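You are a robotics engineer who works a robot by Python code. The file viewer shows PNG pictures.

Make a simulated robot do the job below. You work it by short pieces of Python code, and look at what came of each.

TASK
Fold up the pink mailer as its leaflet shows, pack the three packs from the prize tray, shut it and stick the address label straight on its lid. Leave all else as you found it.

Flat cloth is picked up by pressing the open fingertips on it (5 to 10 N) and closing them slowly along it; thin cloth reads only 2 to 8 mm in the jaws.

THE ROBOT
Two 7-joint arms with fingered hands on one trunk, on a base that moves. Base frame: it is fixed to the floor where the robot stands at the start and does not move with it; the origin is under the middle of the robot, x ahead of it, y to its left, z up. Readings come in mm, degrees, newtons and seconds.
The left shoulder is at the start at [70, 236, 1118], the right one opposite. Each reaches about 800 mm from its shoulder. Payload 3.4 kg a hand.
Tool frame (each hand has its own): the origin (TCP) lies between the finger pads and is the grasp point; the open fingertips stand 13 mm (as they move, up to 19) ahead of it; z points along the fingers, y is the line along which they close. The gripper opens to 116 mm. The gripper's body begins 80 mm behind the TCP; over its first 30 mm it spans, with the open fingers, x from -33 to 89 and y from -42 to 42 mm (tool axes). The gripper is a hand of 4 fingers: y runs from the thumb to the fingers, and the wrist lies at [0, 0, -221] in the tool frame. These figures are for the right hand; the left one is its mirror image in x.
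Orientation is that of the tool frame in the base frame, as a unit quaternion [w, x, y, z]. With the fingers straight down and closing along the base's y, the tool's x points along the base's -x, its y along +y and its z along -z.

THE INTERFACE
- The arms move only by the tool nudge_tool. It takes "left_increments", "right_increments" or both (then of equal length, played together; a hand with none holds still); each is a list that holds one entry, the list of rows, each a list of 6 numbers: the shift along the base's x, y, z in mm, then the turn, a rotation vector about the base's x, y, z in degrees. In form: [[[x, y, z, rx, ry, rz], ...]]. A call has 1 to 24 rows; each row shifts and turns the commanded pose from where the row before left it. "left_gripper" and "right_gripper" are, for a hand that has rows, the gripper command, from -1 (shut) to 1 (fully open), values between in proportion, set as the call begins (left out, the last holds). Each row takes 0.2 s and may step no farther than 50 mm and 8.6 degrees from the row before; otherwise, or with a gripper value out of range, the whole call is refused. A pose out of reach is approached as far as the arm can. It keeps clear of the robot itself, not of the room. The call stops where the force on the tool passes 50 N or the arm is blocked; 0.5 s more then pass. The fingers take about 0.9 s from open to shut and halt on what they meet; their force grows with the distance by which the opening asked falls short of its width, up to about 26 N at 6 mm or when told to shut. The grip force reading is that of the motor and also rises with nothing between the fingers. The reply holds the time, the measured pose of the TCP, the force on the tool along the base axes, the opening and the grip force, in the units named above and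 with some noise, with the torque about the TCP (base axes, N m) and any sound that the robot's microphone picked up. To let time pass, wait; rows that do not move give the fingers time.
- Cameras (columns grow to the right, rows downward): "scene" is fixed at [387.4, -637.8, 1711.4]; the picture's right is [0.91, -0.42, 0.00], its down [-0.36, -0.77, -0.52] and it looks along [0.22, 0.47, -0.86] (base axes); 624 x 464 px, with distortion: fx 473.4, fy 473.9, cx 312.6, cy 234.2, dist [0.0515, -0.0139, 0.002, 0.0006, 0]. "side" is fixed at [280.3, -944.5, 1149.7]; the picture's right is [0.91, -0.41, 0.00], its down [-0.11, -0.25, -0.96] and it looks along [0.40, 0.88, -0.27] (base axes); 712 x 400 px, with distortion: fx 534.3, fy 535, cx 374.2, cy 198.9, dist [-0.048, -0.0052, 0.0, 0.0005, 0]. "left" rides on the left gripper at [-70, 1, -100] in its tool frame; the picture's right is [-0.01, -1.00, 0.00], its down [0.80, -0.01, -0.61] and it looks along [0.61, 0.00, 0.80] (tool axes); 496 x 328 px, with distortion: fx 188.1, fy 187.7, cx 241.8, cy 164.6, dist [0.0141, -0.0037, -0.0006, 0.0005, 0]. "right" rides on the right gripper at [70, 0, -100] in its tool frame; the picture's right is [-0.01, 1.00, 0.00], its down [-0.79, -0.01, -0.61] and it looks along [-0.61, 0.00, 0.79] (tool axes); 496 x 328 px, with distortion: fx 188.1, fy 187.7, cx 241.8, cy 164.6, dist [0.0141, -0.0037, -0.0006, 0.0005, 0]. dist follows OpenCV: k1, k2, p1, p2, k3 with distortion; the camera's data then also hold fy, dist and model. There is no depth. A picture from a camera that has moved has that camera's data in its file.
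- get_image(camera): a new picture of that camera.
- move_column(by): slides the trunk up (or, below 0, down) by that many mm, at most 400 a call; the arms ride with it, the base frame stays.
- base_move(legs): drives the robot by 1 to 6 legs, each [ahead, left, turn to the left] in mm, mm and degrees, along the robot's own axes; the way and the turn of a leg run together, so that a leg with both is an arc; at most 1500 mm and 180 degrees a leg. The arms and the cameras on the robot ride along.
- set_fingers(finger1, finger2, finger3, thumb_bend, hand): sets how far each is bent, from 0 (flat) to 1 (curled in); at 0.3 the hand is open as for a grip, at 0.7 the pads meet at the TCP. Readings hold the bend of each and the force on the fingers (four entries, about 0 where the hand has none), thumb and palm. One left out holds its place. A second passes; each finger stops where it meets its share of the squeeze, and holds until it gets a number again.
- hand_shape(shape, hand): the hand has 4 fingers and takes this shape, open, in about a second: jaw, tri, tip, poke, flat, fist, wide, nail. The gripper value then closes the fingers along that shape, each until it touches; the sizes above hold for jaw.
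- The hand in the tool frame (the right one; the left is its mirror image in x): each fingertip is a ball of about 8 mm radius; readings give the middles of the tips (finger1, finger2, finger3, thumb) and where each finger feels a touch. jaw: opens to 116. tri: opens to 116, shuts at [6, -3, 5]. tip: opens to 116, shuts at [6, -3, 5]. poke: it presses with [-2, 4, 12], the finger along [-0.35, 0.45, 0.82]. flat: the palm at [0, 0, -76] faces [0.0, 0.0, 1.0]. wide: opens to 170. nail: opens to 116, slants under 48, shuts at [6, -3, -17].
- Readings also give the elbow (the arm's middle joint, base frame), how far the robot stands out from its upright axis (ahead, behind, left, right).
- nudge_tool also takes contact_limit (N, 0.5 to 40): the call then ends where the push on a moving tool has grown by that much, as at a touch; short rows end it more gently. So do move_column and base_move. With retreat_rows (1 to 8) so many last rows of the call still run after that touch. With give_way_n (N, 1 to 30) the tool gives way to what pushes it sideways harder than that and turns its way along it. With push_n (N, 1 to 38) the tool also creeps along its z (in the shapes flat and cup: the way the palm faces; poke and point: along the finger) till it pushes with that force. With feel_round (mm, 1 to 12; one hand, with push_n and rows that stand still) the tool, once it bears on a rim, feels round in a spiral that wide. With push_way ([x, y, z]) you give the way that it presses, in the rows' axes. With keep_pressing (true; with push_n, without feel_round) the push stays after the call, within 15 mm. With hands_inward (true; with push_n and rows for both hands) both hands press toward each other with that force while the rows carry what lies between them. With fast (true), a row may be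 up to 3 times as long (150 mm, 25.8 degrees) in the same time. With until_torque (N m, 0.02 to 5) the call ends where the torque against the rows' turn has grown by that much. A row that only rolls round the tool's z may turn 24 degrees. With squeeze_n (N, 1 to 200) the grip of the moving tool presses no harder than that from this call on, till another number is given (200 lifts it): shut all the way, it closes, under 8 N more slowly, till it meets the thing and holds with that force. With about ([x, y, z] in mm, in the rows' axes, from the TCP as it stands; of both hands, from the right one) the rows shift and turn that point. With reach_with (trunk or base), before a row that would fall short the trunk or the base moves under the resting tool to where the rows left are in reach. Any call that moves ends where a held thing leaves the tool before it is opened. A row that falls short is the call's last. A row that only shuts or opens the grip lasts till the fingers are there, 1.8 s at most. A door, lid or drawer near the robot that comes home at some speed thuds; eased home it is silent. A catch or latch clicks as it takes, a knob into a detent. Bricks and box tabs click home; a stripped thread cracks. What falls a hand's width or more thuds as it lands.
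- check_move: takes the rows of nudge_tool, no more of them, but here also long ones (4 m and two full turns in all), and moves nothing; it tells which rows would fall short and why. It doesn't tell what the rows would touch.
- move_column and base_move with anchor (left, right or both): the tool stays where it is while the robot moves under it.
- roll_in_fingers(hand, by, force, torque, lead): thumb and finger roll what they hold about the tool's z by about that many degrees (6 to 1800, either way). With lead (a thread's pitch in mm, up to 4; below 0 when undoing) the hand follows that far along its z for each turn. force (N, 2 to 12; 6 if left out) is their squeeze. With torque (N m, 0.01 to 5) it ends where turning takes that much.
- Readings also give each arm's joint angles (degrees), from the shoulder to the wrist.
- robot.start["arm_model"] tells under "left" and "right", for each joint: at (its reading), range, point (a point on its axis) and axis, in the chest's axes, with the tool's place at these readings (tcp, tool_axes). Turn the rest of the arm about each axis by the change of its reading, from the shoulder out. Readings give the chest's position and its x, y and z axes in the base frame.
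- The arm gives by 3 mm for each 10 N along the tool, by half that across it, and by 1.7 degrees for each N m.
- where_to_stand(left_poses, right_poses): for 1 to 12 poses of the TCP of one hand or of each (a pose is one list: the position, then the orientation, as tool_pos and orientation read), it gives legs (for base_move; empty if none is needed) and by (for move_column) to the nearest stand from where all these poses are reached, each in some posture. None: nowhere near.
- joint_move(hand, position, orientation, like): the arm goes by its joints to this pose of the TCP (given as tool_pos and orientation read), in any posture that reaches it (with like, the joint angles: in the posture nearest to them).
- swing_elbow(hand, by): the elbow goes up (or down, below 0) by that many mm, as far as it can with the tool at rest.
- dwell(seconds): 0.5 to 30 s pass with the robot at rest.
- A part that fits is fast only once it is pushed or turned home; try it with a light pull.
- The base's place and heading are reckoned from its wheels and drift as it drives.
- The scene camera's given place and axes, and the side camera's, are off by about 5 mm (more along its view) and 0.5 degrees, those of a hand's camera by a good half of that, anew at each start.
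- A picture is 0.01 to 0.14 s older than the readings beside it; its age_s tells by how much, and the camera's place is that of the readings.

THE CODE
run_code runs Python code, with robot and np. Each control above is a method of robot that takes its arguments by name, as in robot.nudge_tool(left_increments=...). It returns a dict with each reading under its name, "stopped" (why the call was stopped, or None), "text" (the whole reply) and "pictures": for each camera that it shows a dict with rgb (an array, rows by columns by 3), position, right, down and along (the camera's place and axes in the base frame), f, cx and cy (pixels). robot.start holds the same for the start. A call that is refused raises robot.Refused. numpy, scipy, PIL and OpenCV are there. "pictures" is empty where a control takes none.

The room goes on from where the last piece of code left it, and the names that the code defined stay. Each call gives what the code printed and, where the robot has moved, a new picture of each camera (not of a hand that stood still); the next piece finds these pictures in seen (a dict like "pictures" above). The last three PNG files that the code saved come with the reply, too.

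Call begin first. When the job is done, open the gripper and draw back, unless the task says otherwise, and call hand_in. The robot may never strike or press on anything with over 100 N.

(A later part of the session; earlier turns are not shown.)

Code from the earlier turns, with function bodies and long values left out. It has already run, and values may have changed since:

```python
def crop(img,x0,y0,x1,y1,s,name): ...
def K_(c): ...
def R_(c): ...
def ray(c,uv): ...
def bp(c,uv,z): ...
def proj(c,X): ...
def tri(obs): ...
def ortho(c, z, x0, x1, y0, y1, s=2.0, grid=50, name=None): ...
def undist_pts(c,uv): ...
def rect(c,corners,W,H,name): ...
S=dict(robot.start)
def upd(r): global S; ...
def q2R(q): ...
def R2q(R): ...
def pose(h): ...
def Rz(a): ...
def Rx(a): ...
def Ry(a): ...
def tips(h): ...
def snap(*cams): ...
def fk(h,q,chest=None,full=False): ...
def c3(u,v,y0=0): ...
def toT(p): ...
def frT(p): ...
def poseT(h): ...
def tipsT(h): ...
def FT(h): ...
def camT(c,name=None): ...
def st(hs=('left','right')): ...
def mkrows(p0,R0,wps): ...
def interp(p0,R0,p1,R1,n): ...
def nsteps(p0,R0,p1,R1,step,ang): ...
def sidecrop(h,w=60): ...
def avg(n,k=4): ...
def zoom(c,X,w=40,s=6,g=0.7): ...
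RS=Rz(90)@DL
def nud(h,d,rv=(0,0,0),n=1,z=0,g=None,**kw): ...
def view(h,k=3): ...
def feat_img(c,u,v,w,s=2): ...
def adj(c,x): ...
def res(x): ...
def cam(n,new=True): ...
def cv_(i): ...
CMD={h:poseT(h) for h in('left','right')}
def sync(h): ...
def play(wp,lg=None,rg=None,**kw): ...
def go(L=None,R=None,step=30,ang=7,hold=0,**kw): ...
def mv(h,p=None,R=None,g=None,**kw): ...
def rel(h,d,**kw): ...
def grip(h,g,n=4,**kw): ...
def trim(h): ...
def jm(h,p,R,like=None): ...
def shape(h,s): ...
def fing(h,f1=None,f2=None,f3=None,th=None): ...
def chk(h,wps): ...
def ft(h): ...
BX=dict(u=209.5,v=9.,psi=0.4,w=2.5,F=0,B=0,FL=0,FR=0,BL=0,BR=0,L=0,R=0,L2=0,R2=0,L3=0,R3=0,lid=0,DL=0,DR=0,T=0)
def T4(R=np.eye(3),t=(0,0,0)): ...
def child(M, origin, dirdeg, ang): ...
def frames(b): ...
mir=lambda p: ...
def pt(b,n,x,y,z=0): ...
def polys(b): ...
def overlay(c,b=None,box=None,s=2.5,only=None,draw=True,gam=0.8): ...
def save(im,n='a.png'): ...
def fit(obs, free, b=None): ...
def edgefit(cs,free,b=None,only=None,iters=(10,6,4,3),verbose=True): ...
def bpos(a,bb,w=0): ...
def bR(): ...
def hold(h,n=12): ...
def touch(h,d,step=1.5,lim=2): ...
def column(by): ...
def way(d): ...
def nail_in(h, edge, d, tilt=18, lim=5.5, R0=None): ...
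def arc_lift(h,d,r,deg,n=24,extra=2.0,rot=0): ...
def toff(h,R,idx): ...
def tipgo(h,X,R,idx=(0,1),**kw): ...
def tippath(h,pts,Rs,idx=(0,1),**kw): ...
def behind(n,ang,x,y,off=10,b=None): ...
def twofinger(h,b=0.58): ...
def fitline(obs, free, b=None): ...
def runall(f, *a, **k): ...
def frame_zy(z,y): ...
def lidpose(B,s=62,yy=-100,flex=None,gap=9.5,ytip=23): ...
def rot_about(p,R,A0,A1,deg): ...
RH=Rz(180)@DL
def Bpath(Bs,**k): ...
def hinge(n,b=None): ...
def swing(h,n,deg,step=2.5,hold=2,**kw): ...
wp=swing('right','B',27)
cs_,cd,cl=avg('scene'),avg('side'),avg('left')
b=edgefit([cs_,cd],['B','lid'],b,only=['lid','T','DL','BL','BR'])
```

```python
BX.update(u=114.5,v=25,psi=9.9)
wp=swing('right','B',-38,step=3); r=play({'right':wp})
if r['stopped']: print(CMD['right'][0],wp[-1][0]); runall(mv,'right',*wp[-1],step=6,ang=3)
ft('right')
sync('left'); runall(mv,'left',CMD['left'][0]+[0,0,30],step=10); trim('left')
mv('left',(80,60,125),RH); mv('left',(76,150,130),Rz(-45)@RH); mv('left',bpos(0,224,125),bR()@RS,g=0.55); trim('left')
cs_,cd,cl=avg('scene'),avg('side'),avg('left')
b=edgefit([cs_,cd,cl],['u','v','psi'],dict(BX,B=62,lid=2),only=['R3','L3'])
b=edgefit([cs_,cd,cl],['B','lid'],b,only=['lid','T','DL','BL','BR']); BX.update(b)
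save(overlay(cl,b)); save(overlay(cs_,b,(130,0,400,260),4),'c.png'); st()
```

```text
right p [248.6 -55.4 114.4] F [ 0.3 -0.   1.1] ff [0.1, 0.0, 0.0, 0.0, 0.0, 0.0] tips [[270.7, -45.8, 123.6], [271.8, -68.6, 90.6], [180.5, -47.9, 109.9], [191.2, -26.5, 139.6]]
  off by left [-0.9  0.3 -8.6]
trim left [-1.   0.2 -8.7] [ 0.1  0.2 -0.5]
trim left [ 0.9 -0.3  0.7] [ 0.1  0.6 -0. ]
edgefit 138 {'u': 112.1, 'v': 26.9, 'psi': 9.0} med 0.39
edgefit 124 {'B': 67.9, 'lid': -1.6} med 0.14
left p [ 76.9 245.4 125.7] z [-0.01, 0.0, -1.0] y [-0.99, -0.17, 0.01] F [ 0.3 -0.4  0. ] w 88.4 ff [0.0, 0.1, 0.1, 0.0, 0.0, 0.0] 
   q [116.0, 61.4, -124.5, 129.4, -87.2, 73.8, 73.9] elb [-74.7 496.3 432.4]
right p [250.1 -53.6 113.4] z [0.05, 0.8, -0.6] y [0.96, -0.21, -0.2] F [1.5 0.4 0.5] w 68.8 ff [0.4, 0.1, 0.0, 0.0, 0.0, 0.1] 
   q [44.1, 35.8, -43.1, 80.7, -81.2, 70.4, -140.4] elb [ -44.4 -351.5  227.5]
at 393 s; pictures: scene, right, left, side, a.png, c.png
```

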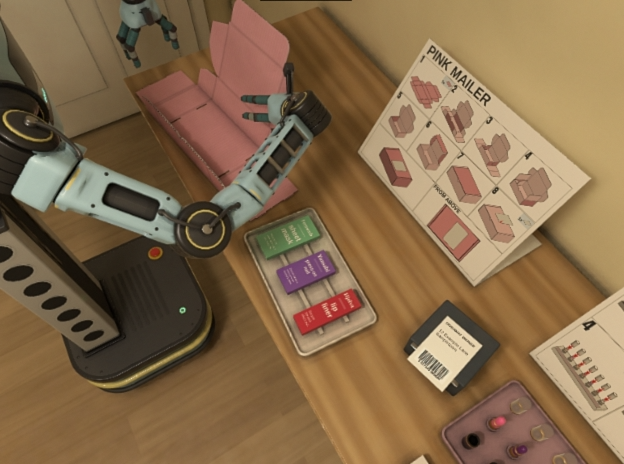

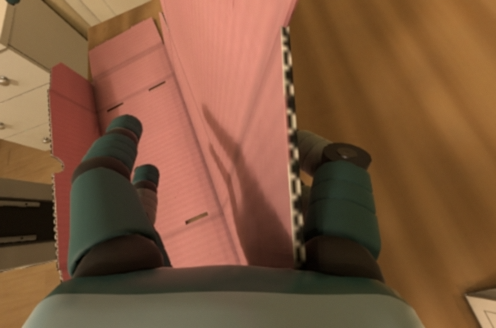

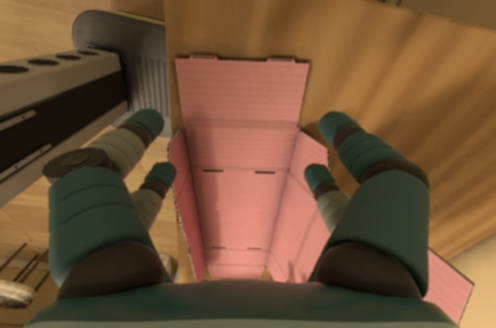

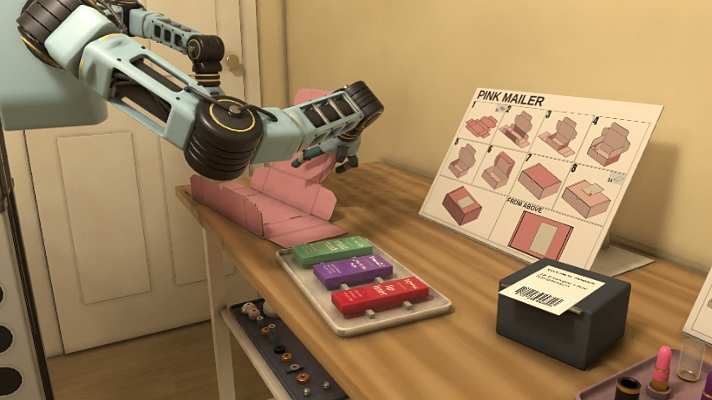

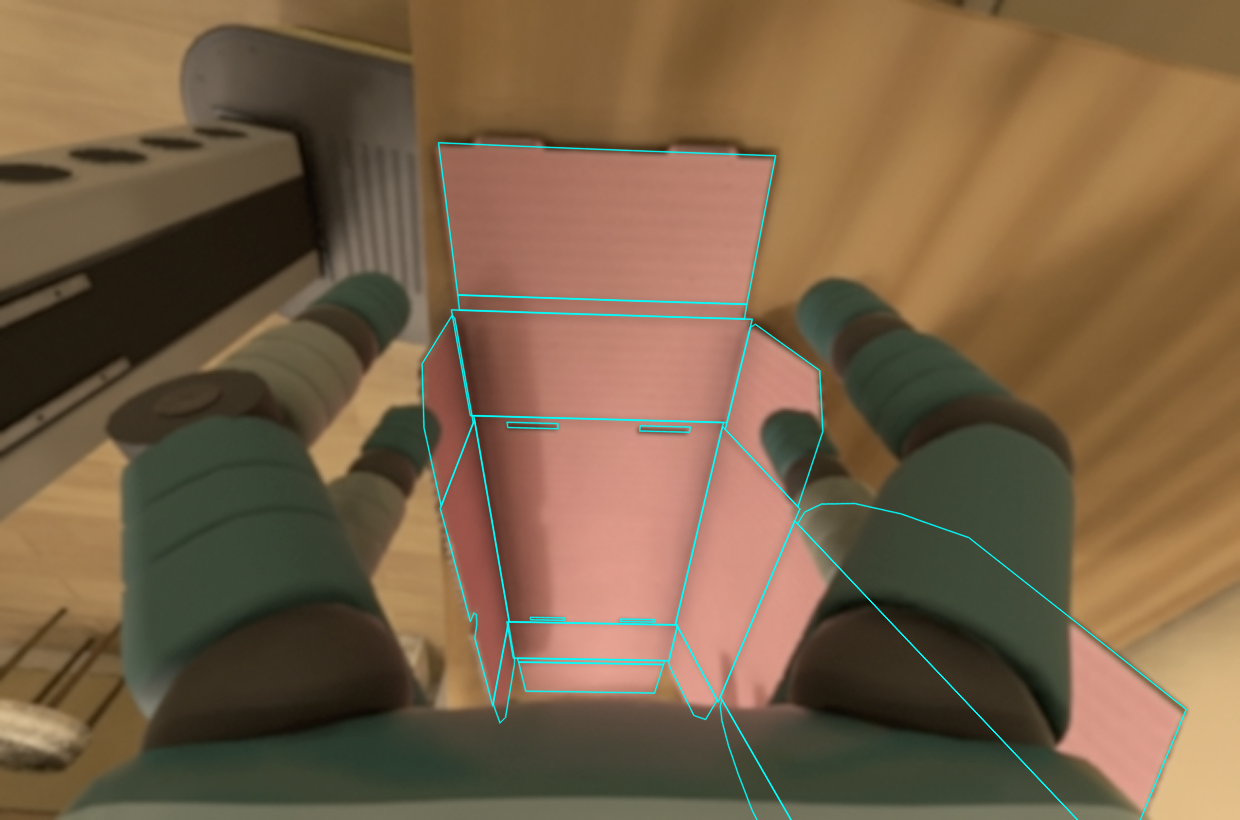

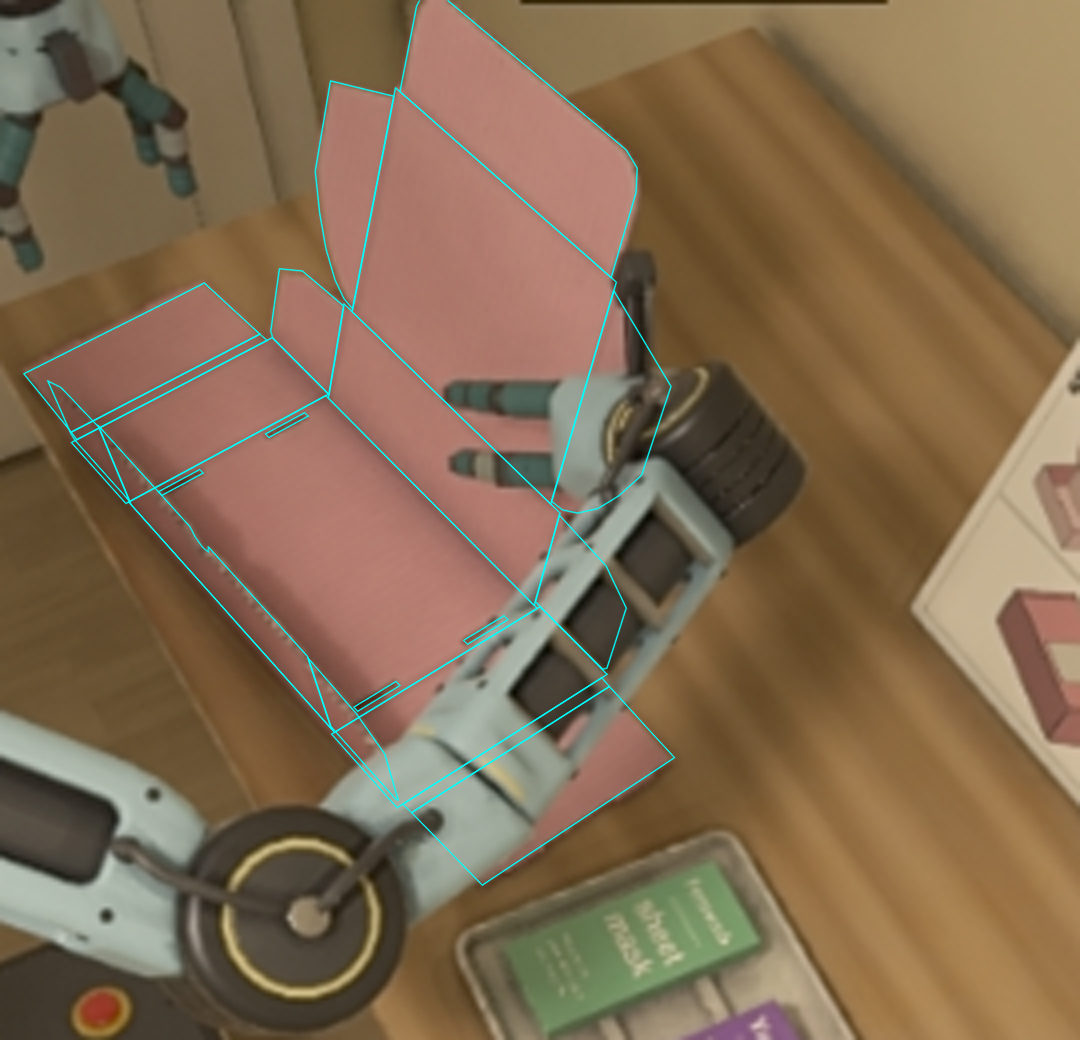

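```python
mv('left',bpos(0,226,45),bR()@RS,step=15); mv('left',bpos(0,226,18),hold=1,step=8); hold('left',16)
T0=np.array(S['right_fingertips']); print(T0)
Mi=np.linalg.inv(frames(BX)['lid']); print([(Mi@np.r_[t,1])[:3].round(0) for t in tipsT('right')])
Rstart=CMD['right'][1]; Rend=bR()@frame_zy((0.2,0.83,-0.52),(0.95,0,0.22))
def overpose(B,fl=5):
    t=np.clip((B-66)/62,0,1); b=dict(BX,B=B,lid=fl*min(1,t*4)); M=frames(b)['lid']; n=M[:3,2]
    R=interp(np.zeros(3),Rstart,np.zeros(3),Rend,100)[max(0,int(t*100)-1)][1]
    X=pt(b,'lid',50+40*t,-112+8*t,-9.5); p=X-R@T0[1]
    d=max(0,(R@(T0[0]-T0[1]))@n); return p-n*d,R
print(overpose(66)[0]-CMD['right'][0])
wp=[overpose(B) for B in (66,80,95,110,120,130,135)]
print(chk('right',wp))
for B in (110,130):
    p,R=overpose(B); Bi=np.linalg.inv(frames(BX)['base'])
    print(B,[(Bi@np.r_[p+R@np.array(t),1])[:3].round(0).tolist() for t in list(T0)+[(-19,-62,-47),(-53,0,-85),(-53,0,-125),(0,0,-221),(89,0,-100)]])
```

```text
left p [ 77.9 251.8  14.2] F [-1.1  2.2 18.5] ff [5.7, 5.6, 4.2, 0.1, 2.1, 0.0] tips [[22.8, 262.7, 10.3], [28.1, 225.8, 10.5], [133.4, 241.7, 10.6], [126.7, 278.7, 10.4]]
[[ 18.8  17.3   3.3]
 [-19.3  29.7   4.8]
 [-18.8 -65.9   5.2]
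 [ 19.3 -66.1   5.1]]
[array([ 72., -95., -19.]), array([  41., -118.,  -30.]), array([ 23., -83.,  57.]), array([ 56., -63.,  56.])]
[-4.5  6.7 11.5]
every row is in reach
right fingertips at the last pose, as now bent (base frame): [[469.0, 102.0, 944.0], [494.0, 88.0, 916.0], [403.0, 70.0, 890.0], [391.0, 89.0, 921.0]]
110 [[13.0, -84.0, 170.0], [26.0, -106.0, 139.0], [-68.0, -91.0, 127.0], [-69.0, -70.0, 159.0], [-74.0, -134.0, 156.0], [-21.0, -194.0, 156.0], [-29.0, -226.0, 178.0], [-49.0, -275.0, 274.0], [-26.0, -127.0, 282.0]]
130 [[-47.0, -83.0, 151.0], [-27.0, -104.0, 122.0], [-119.0, -97.0, 97.0], [-126.0, -76.0, 128.0], [-126.0, -141.0, 125.0], [-67.0, -195.0, 134.0], [-75.0, -229.0, 155.0], [-104.0, -279.0, 248.0], [-97.0, -129.0, 257.0]]
at 398 s; pictures: scene, left, side
```

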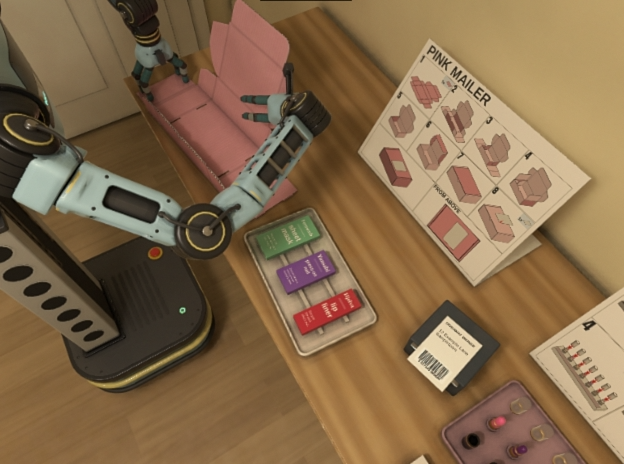

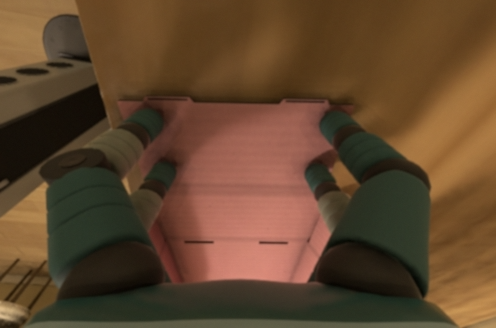

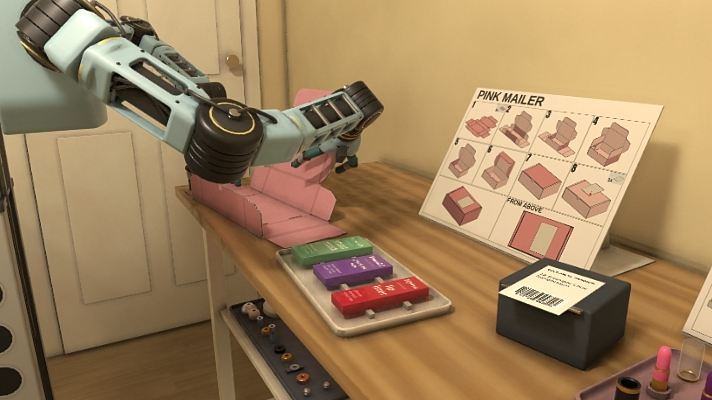

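```python
mv('right',*overpose(66),step=4)
play({'right':[overpose(B) for B in list(np.linspace(68,118,21))+[118,118]]}); ft('right'); print(FT('left'))
cs_,cd,cl,cr=avg('scene'),avg('side'),avg('left'),avg('right')
b=edgefit([cs_,cd,cl],['u','v','psi'],dict(BX,B=118,lid=5),only=['R3','L3'])
b=edgefit([cs_,cd],['B','lid'],b,only=['lid','T','DL','BL','BR'])
save(overlay(cd,b,(130,50,470,280),4),'b.png'); save(overlay(cs_,b,(100,0,370,260),4),'c.png'); save(overlay(cr,b))
```

```text
right p [ 99.  -71.4 150. ] F [1.3 1.  0.2] ff [0.0, 1.3, 0.0, 0.0, 0.0, 0.0] tips [[113.0, -57.9, 166.9], [131.8, -76.7, 136.9], [37.8, -79.5, 119.7], [31.1, -59.1, 151.2]]
[-0.7  2.1 15.3]
edgefit 102 {'u': 109.7, 'v': 25.0, 'psi': 8.6} med 0.37
edgefit 82 {'B': 112.9, 'lid': 9.0} med 0.7
at 404 s; pictures: scene, right, side, b.png, c.png, a.png
```

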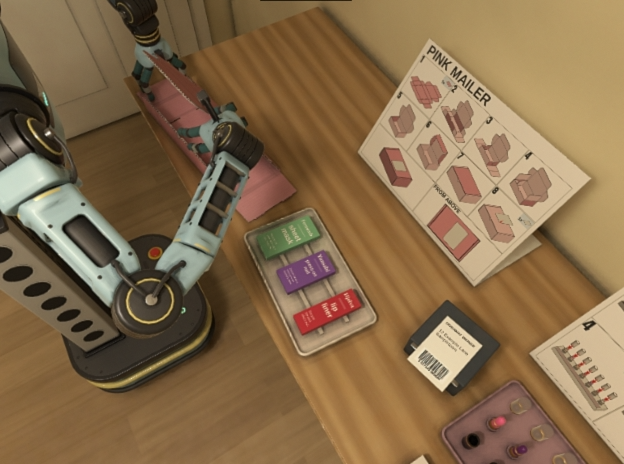

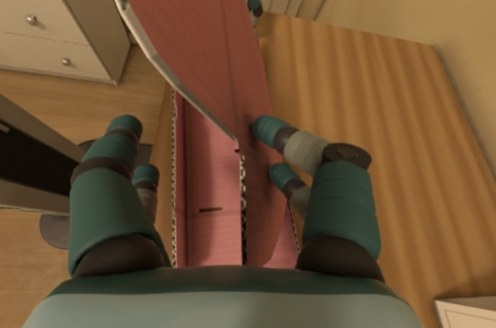

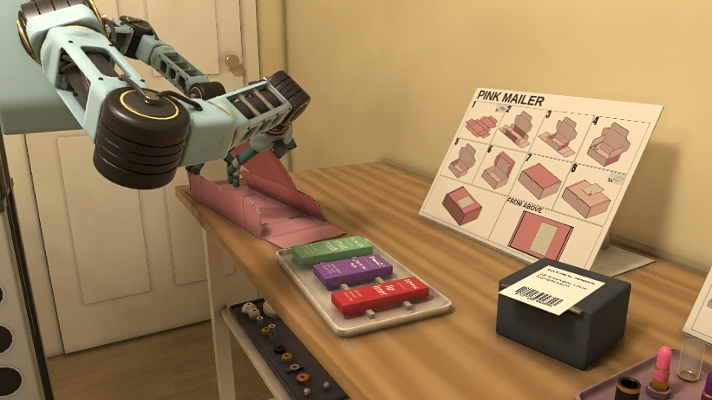

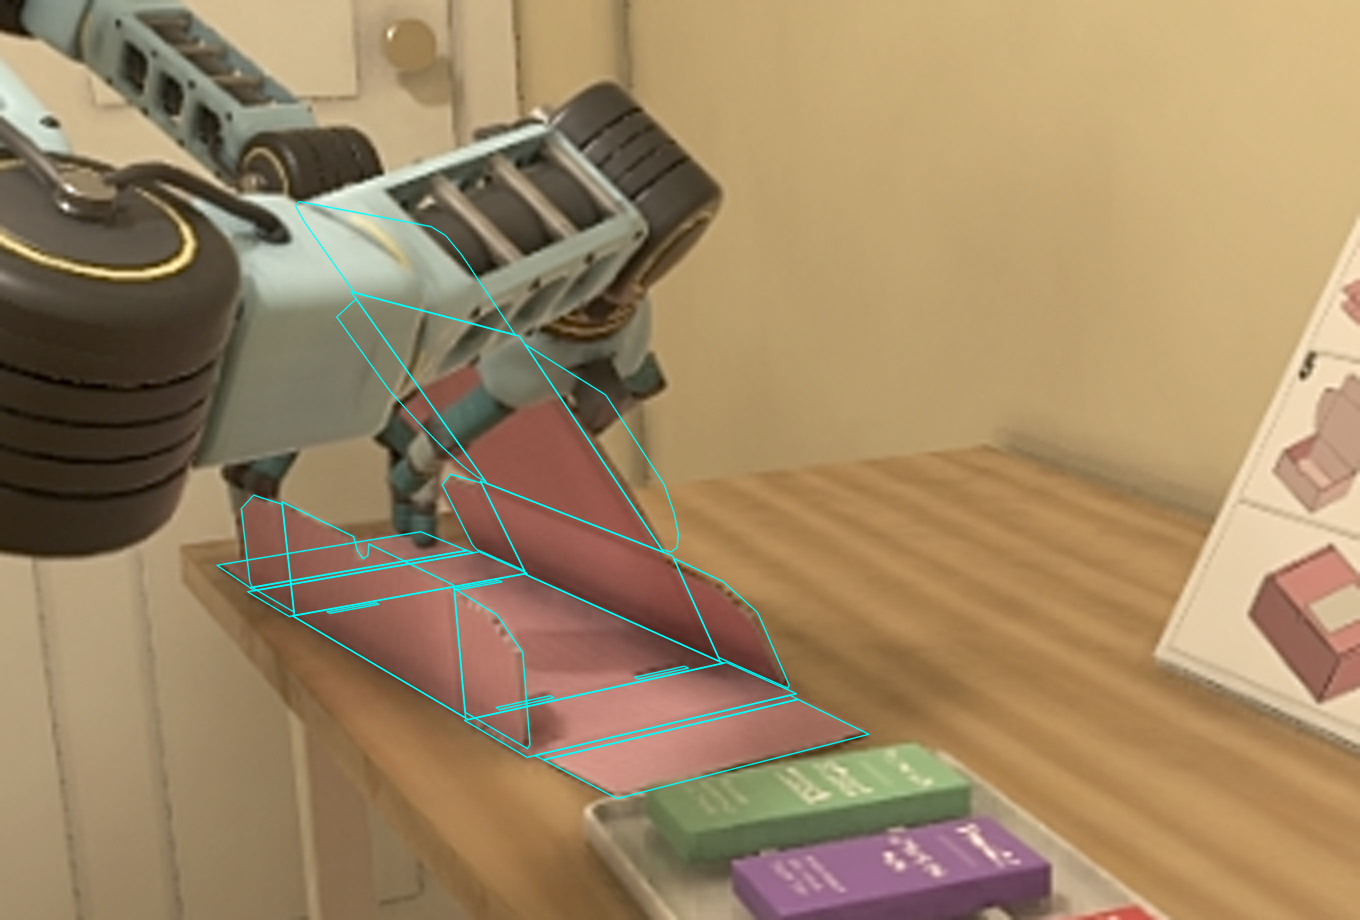

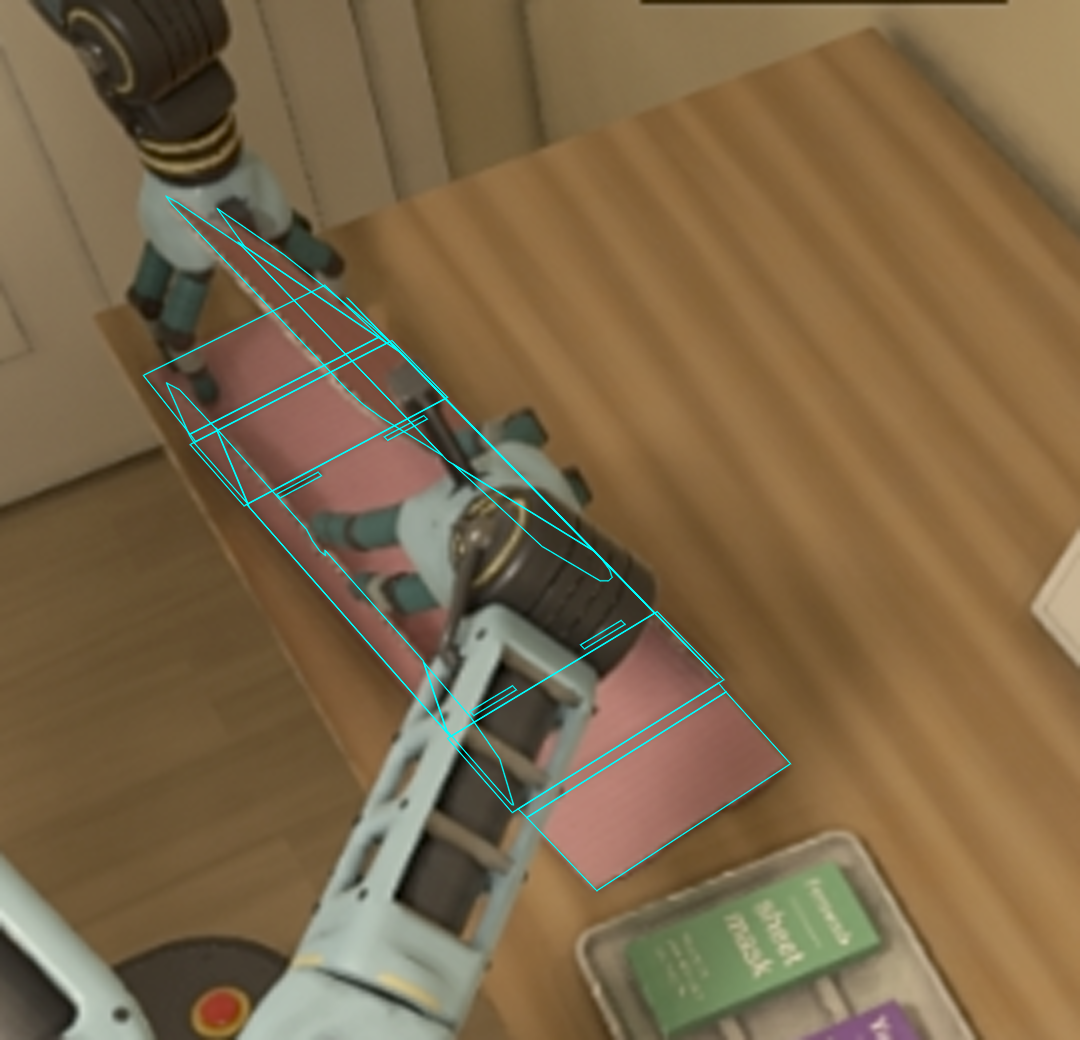

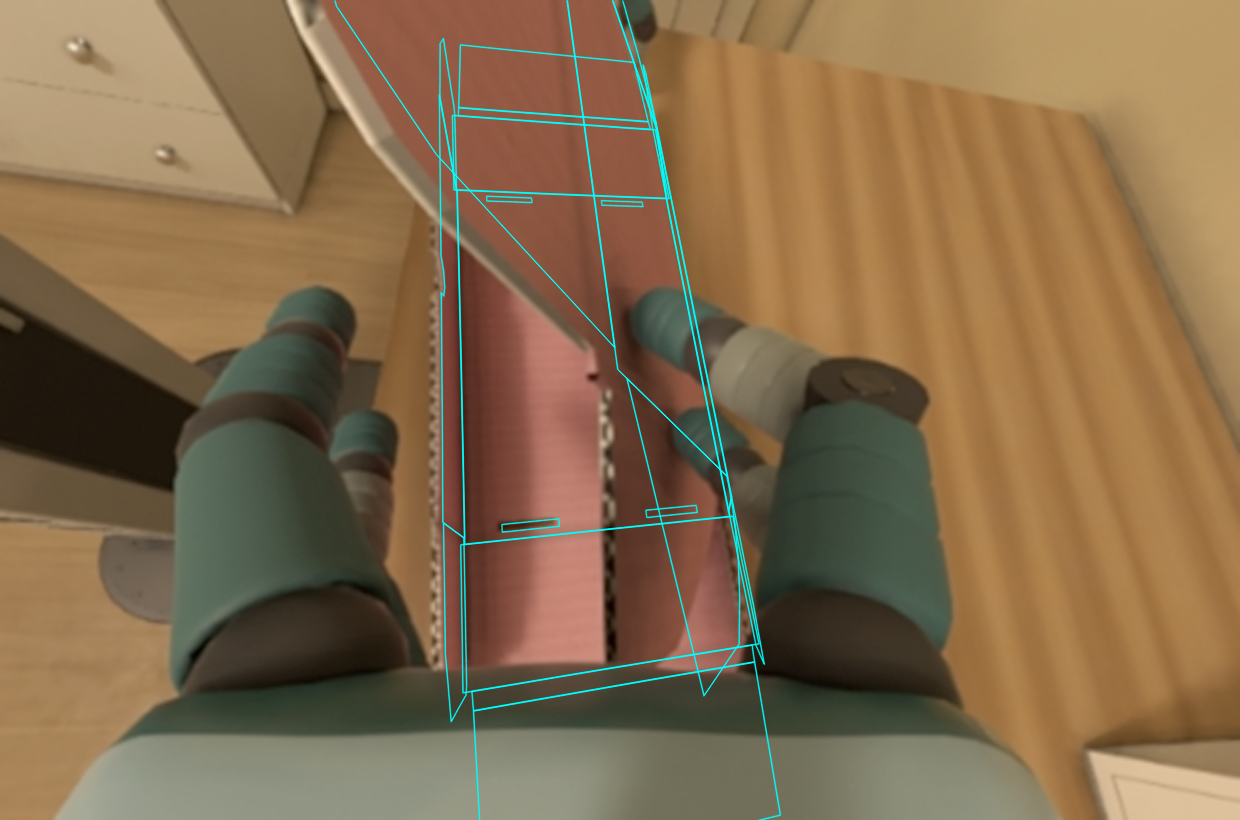

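```python
play({'right':[overpose(B) for B in list(np.linspace(120,133,8))+[133,133]]}); ft('right')
cs_,cd=avg('scene'),avg('side')
b2=edgefit([cs_,cd],['B','lid'],dict(b,B=128,lid=10),only=['lid','T','DL','BL','BR'])
save(overlay(cd,b2,(130,50,470,280),4),'a.png')
wp=[overpose(B) for B in np.linspace(130,72,20)]
r=play({'right':wp})
if r['stopped']: 
    k=int(np.argmin([np.linalg.norm(w[0]-CMD['right'][0]) for w in wp])); play({'right':wp[k+1:]})
ft('right')
cs_,cd,cl=avg('scene'),avg('side'),avg('left')
b=edgefit([cs_,cd,cl],['u','v','psi'],dict(b,B=89,lid=2),only=['R3','L3'])
b=edgefit([cs_,cd],['B','lid'],b,only=['lid','T','DL','BL','BR'])
save(overlay(cd,b,(130,50,470,280),4),'b.png'); save(overlay(cs_,b,(100,0,370,260),4),'c.png')
```

```text
right p [ 60.5 -78.3 129.1] F [-0.4  0.7  0.3] ff [0.0, 1.5, 0.1, 0.0, 0.0, 0.0] tips [[72.2, -64.2, 147.2], [94.6, -81.5, 118.8], [2.7, -89.4, 93.7], [-7.9, -69.8, 124.6]]
edgefit 79 {'B': 131.8, 'lid': 4.4} med 0.86
right p [229.3 -49.  138.8] F [0.7 0.4 0. ] ff [0.1, 0.0, 0.0, 0.0, 0.0, 0.6] tips [[250.7, -39.0, 148.9], [249.6, -61.5, 118.4], [161.2, -43.0, 131.4], [170.1, -21.6, 161.6]]
edgefit 97 {'u': 109.9, 'v': 25.2, 'psi': 8.7} med 0.37
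edgefit 118 {'B': 86.0, 'lid': -1.5} med 0.14
at 411 s; pictures: scene, right, side, a.png, b.png, c.png
```

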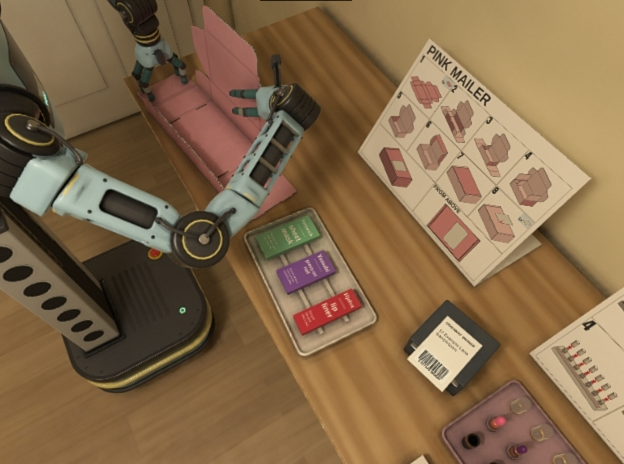

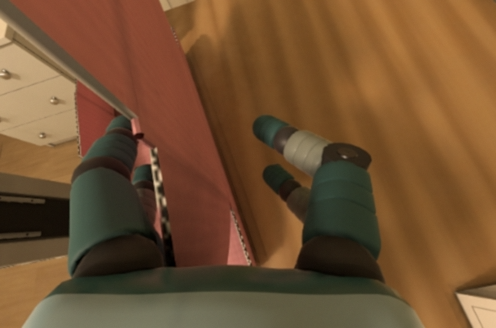

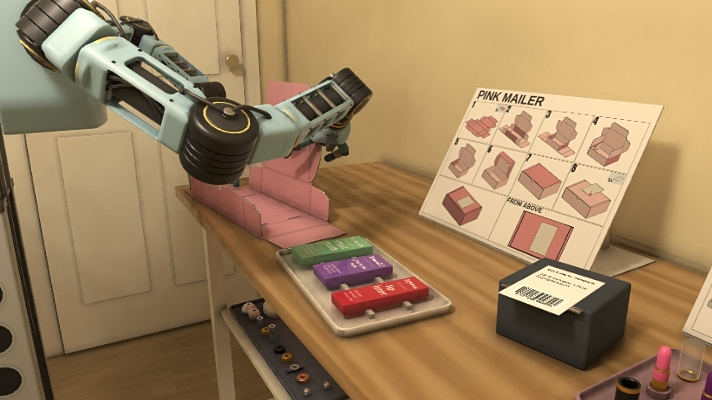

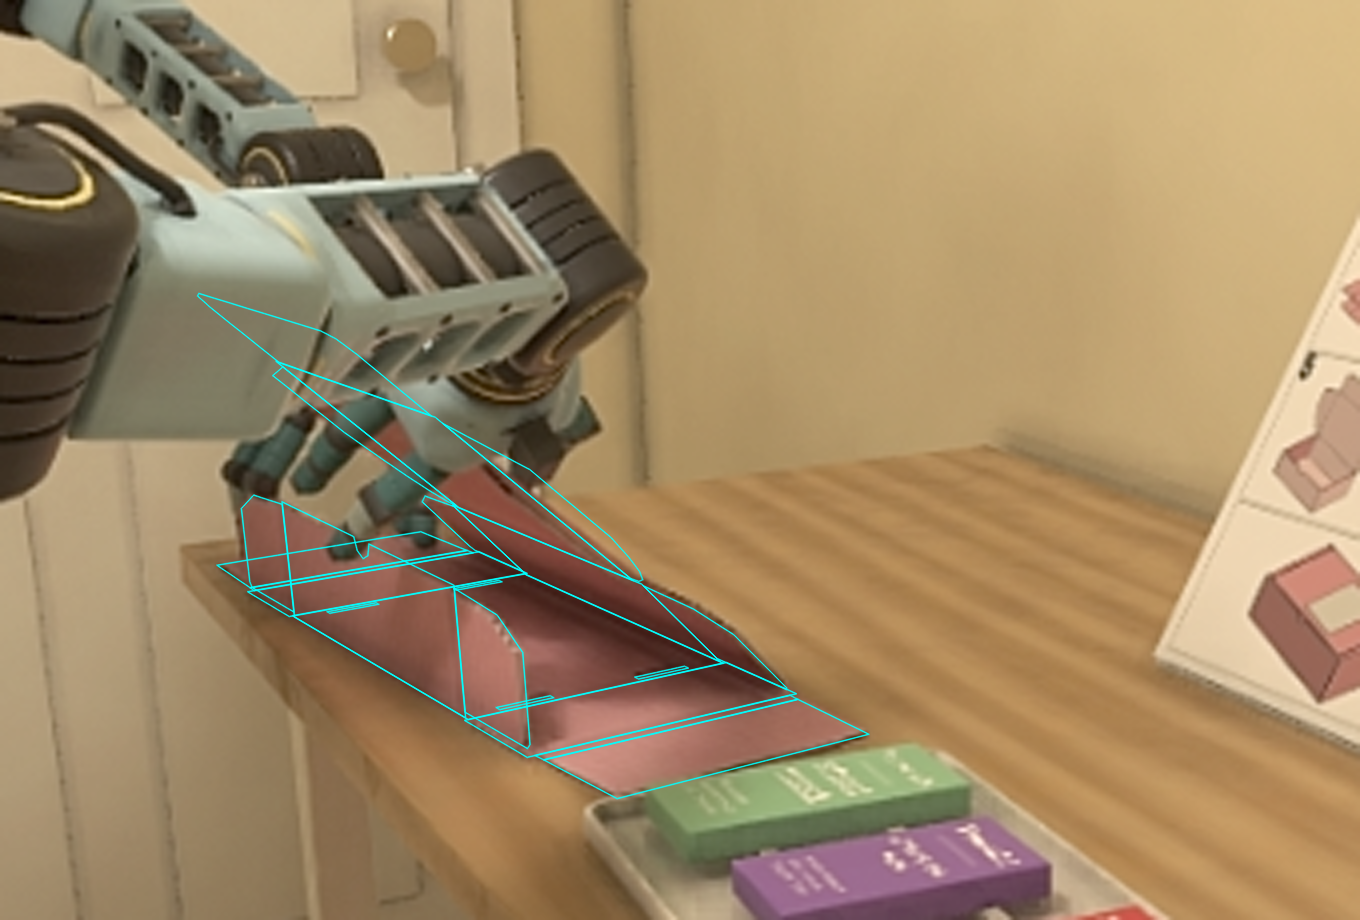

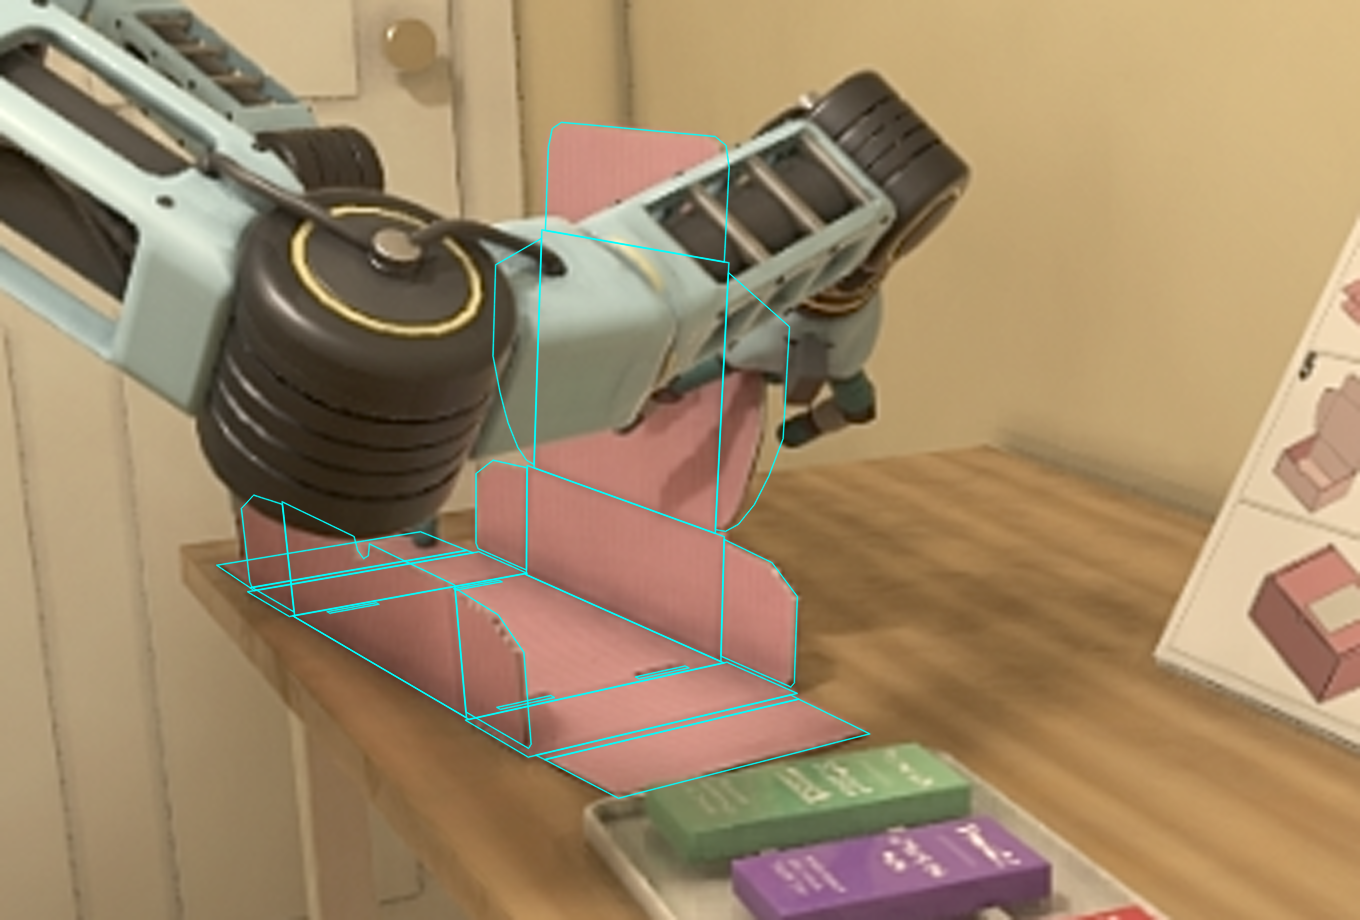

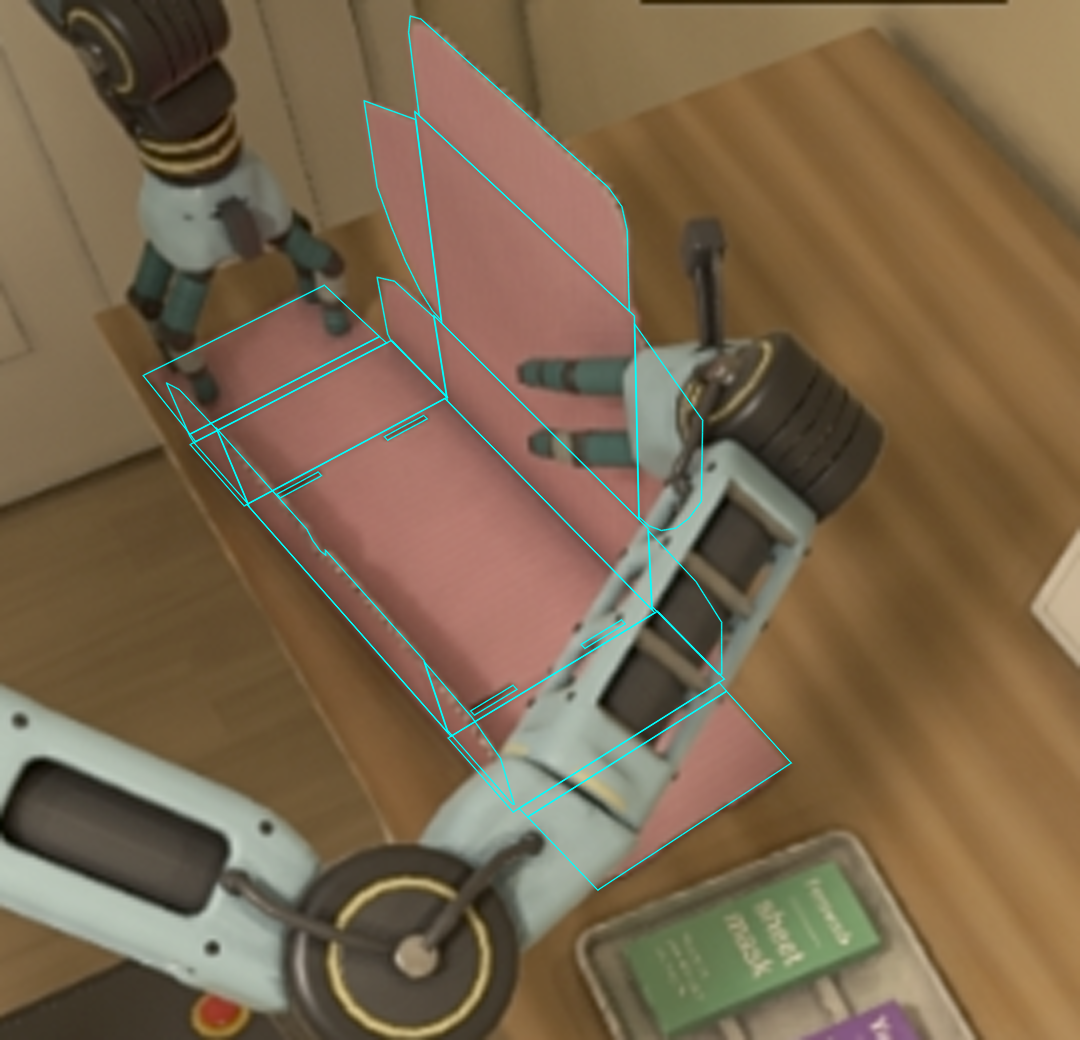

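```python
BX.update(b)
p,R=overpose(79); mv('right',p-R[:,2]*10,R,step=6); ft('right')
mv('right',p-R[:,2]*70+bR()@[0,-70,0],R,step=12); ft('right')
cs_,cd,cr=avg('scene'),avg('side'),avg('right')
b=edgefit([cs_,cd],['B','lid'],BX,only=['lid','T','DL','BL','BR'])
b=edgefit([cs_,cd,cr],['DR'],dict(b,DR=20),only=['DR'])
save(overlay(cd,b,(130,50,470,280),4),'b.png'); save(overlay(cs_,b,(100,0,370,260),4),'c.png'); save(overlay(cr,b))
```

```text
right p [207.8 -63.4 153.1] F [ 0.7 -0.1  0.1] ff [0.0, 0.0, 0.0, 0.0, 0.1, 0.0] tips [[228.4, -52.8, 164.4], [229.5, -75.0, 133.6], [140.0, -59.5, 142.4], [146.7, -38.1, 173.2]]
right p [ 213.5 -181.5  187.8] F [0.5 0.2 0.1] ff [0.0, 0.0, 0.0, 0.0, 0.1, 0.0] tips [[234.1, -171.0, 199.1], [235.1, -193.1, 168.2], [145.7, -177.5, 177.2], [152.5, -156.2, 208.1]]
edgefit 98 {'B': 86.9, 'lid': -1.3} med 0.14
edgefit 49 {'DR': 12.0} med 0.63
at 415 s; pictures: scene, right, side, b.png, c.png, a.png
```

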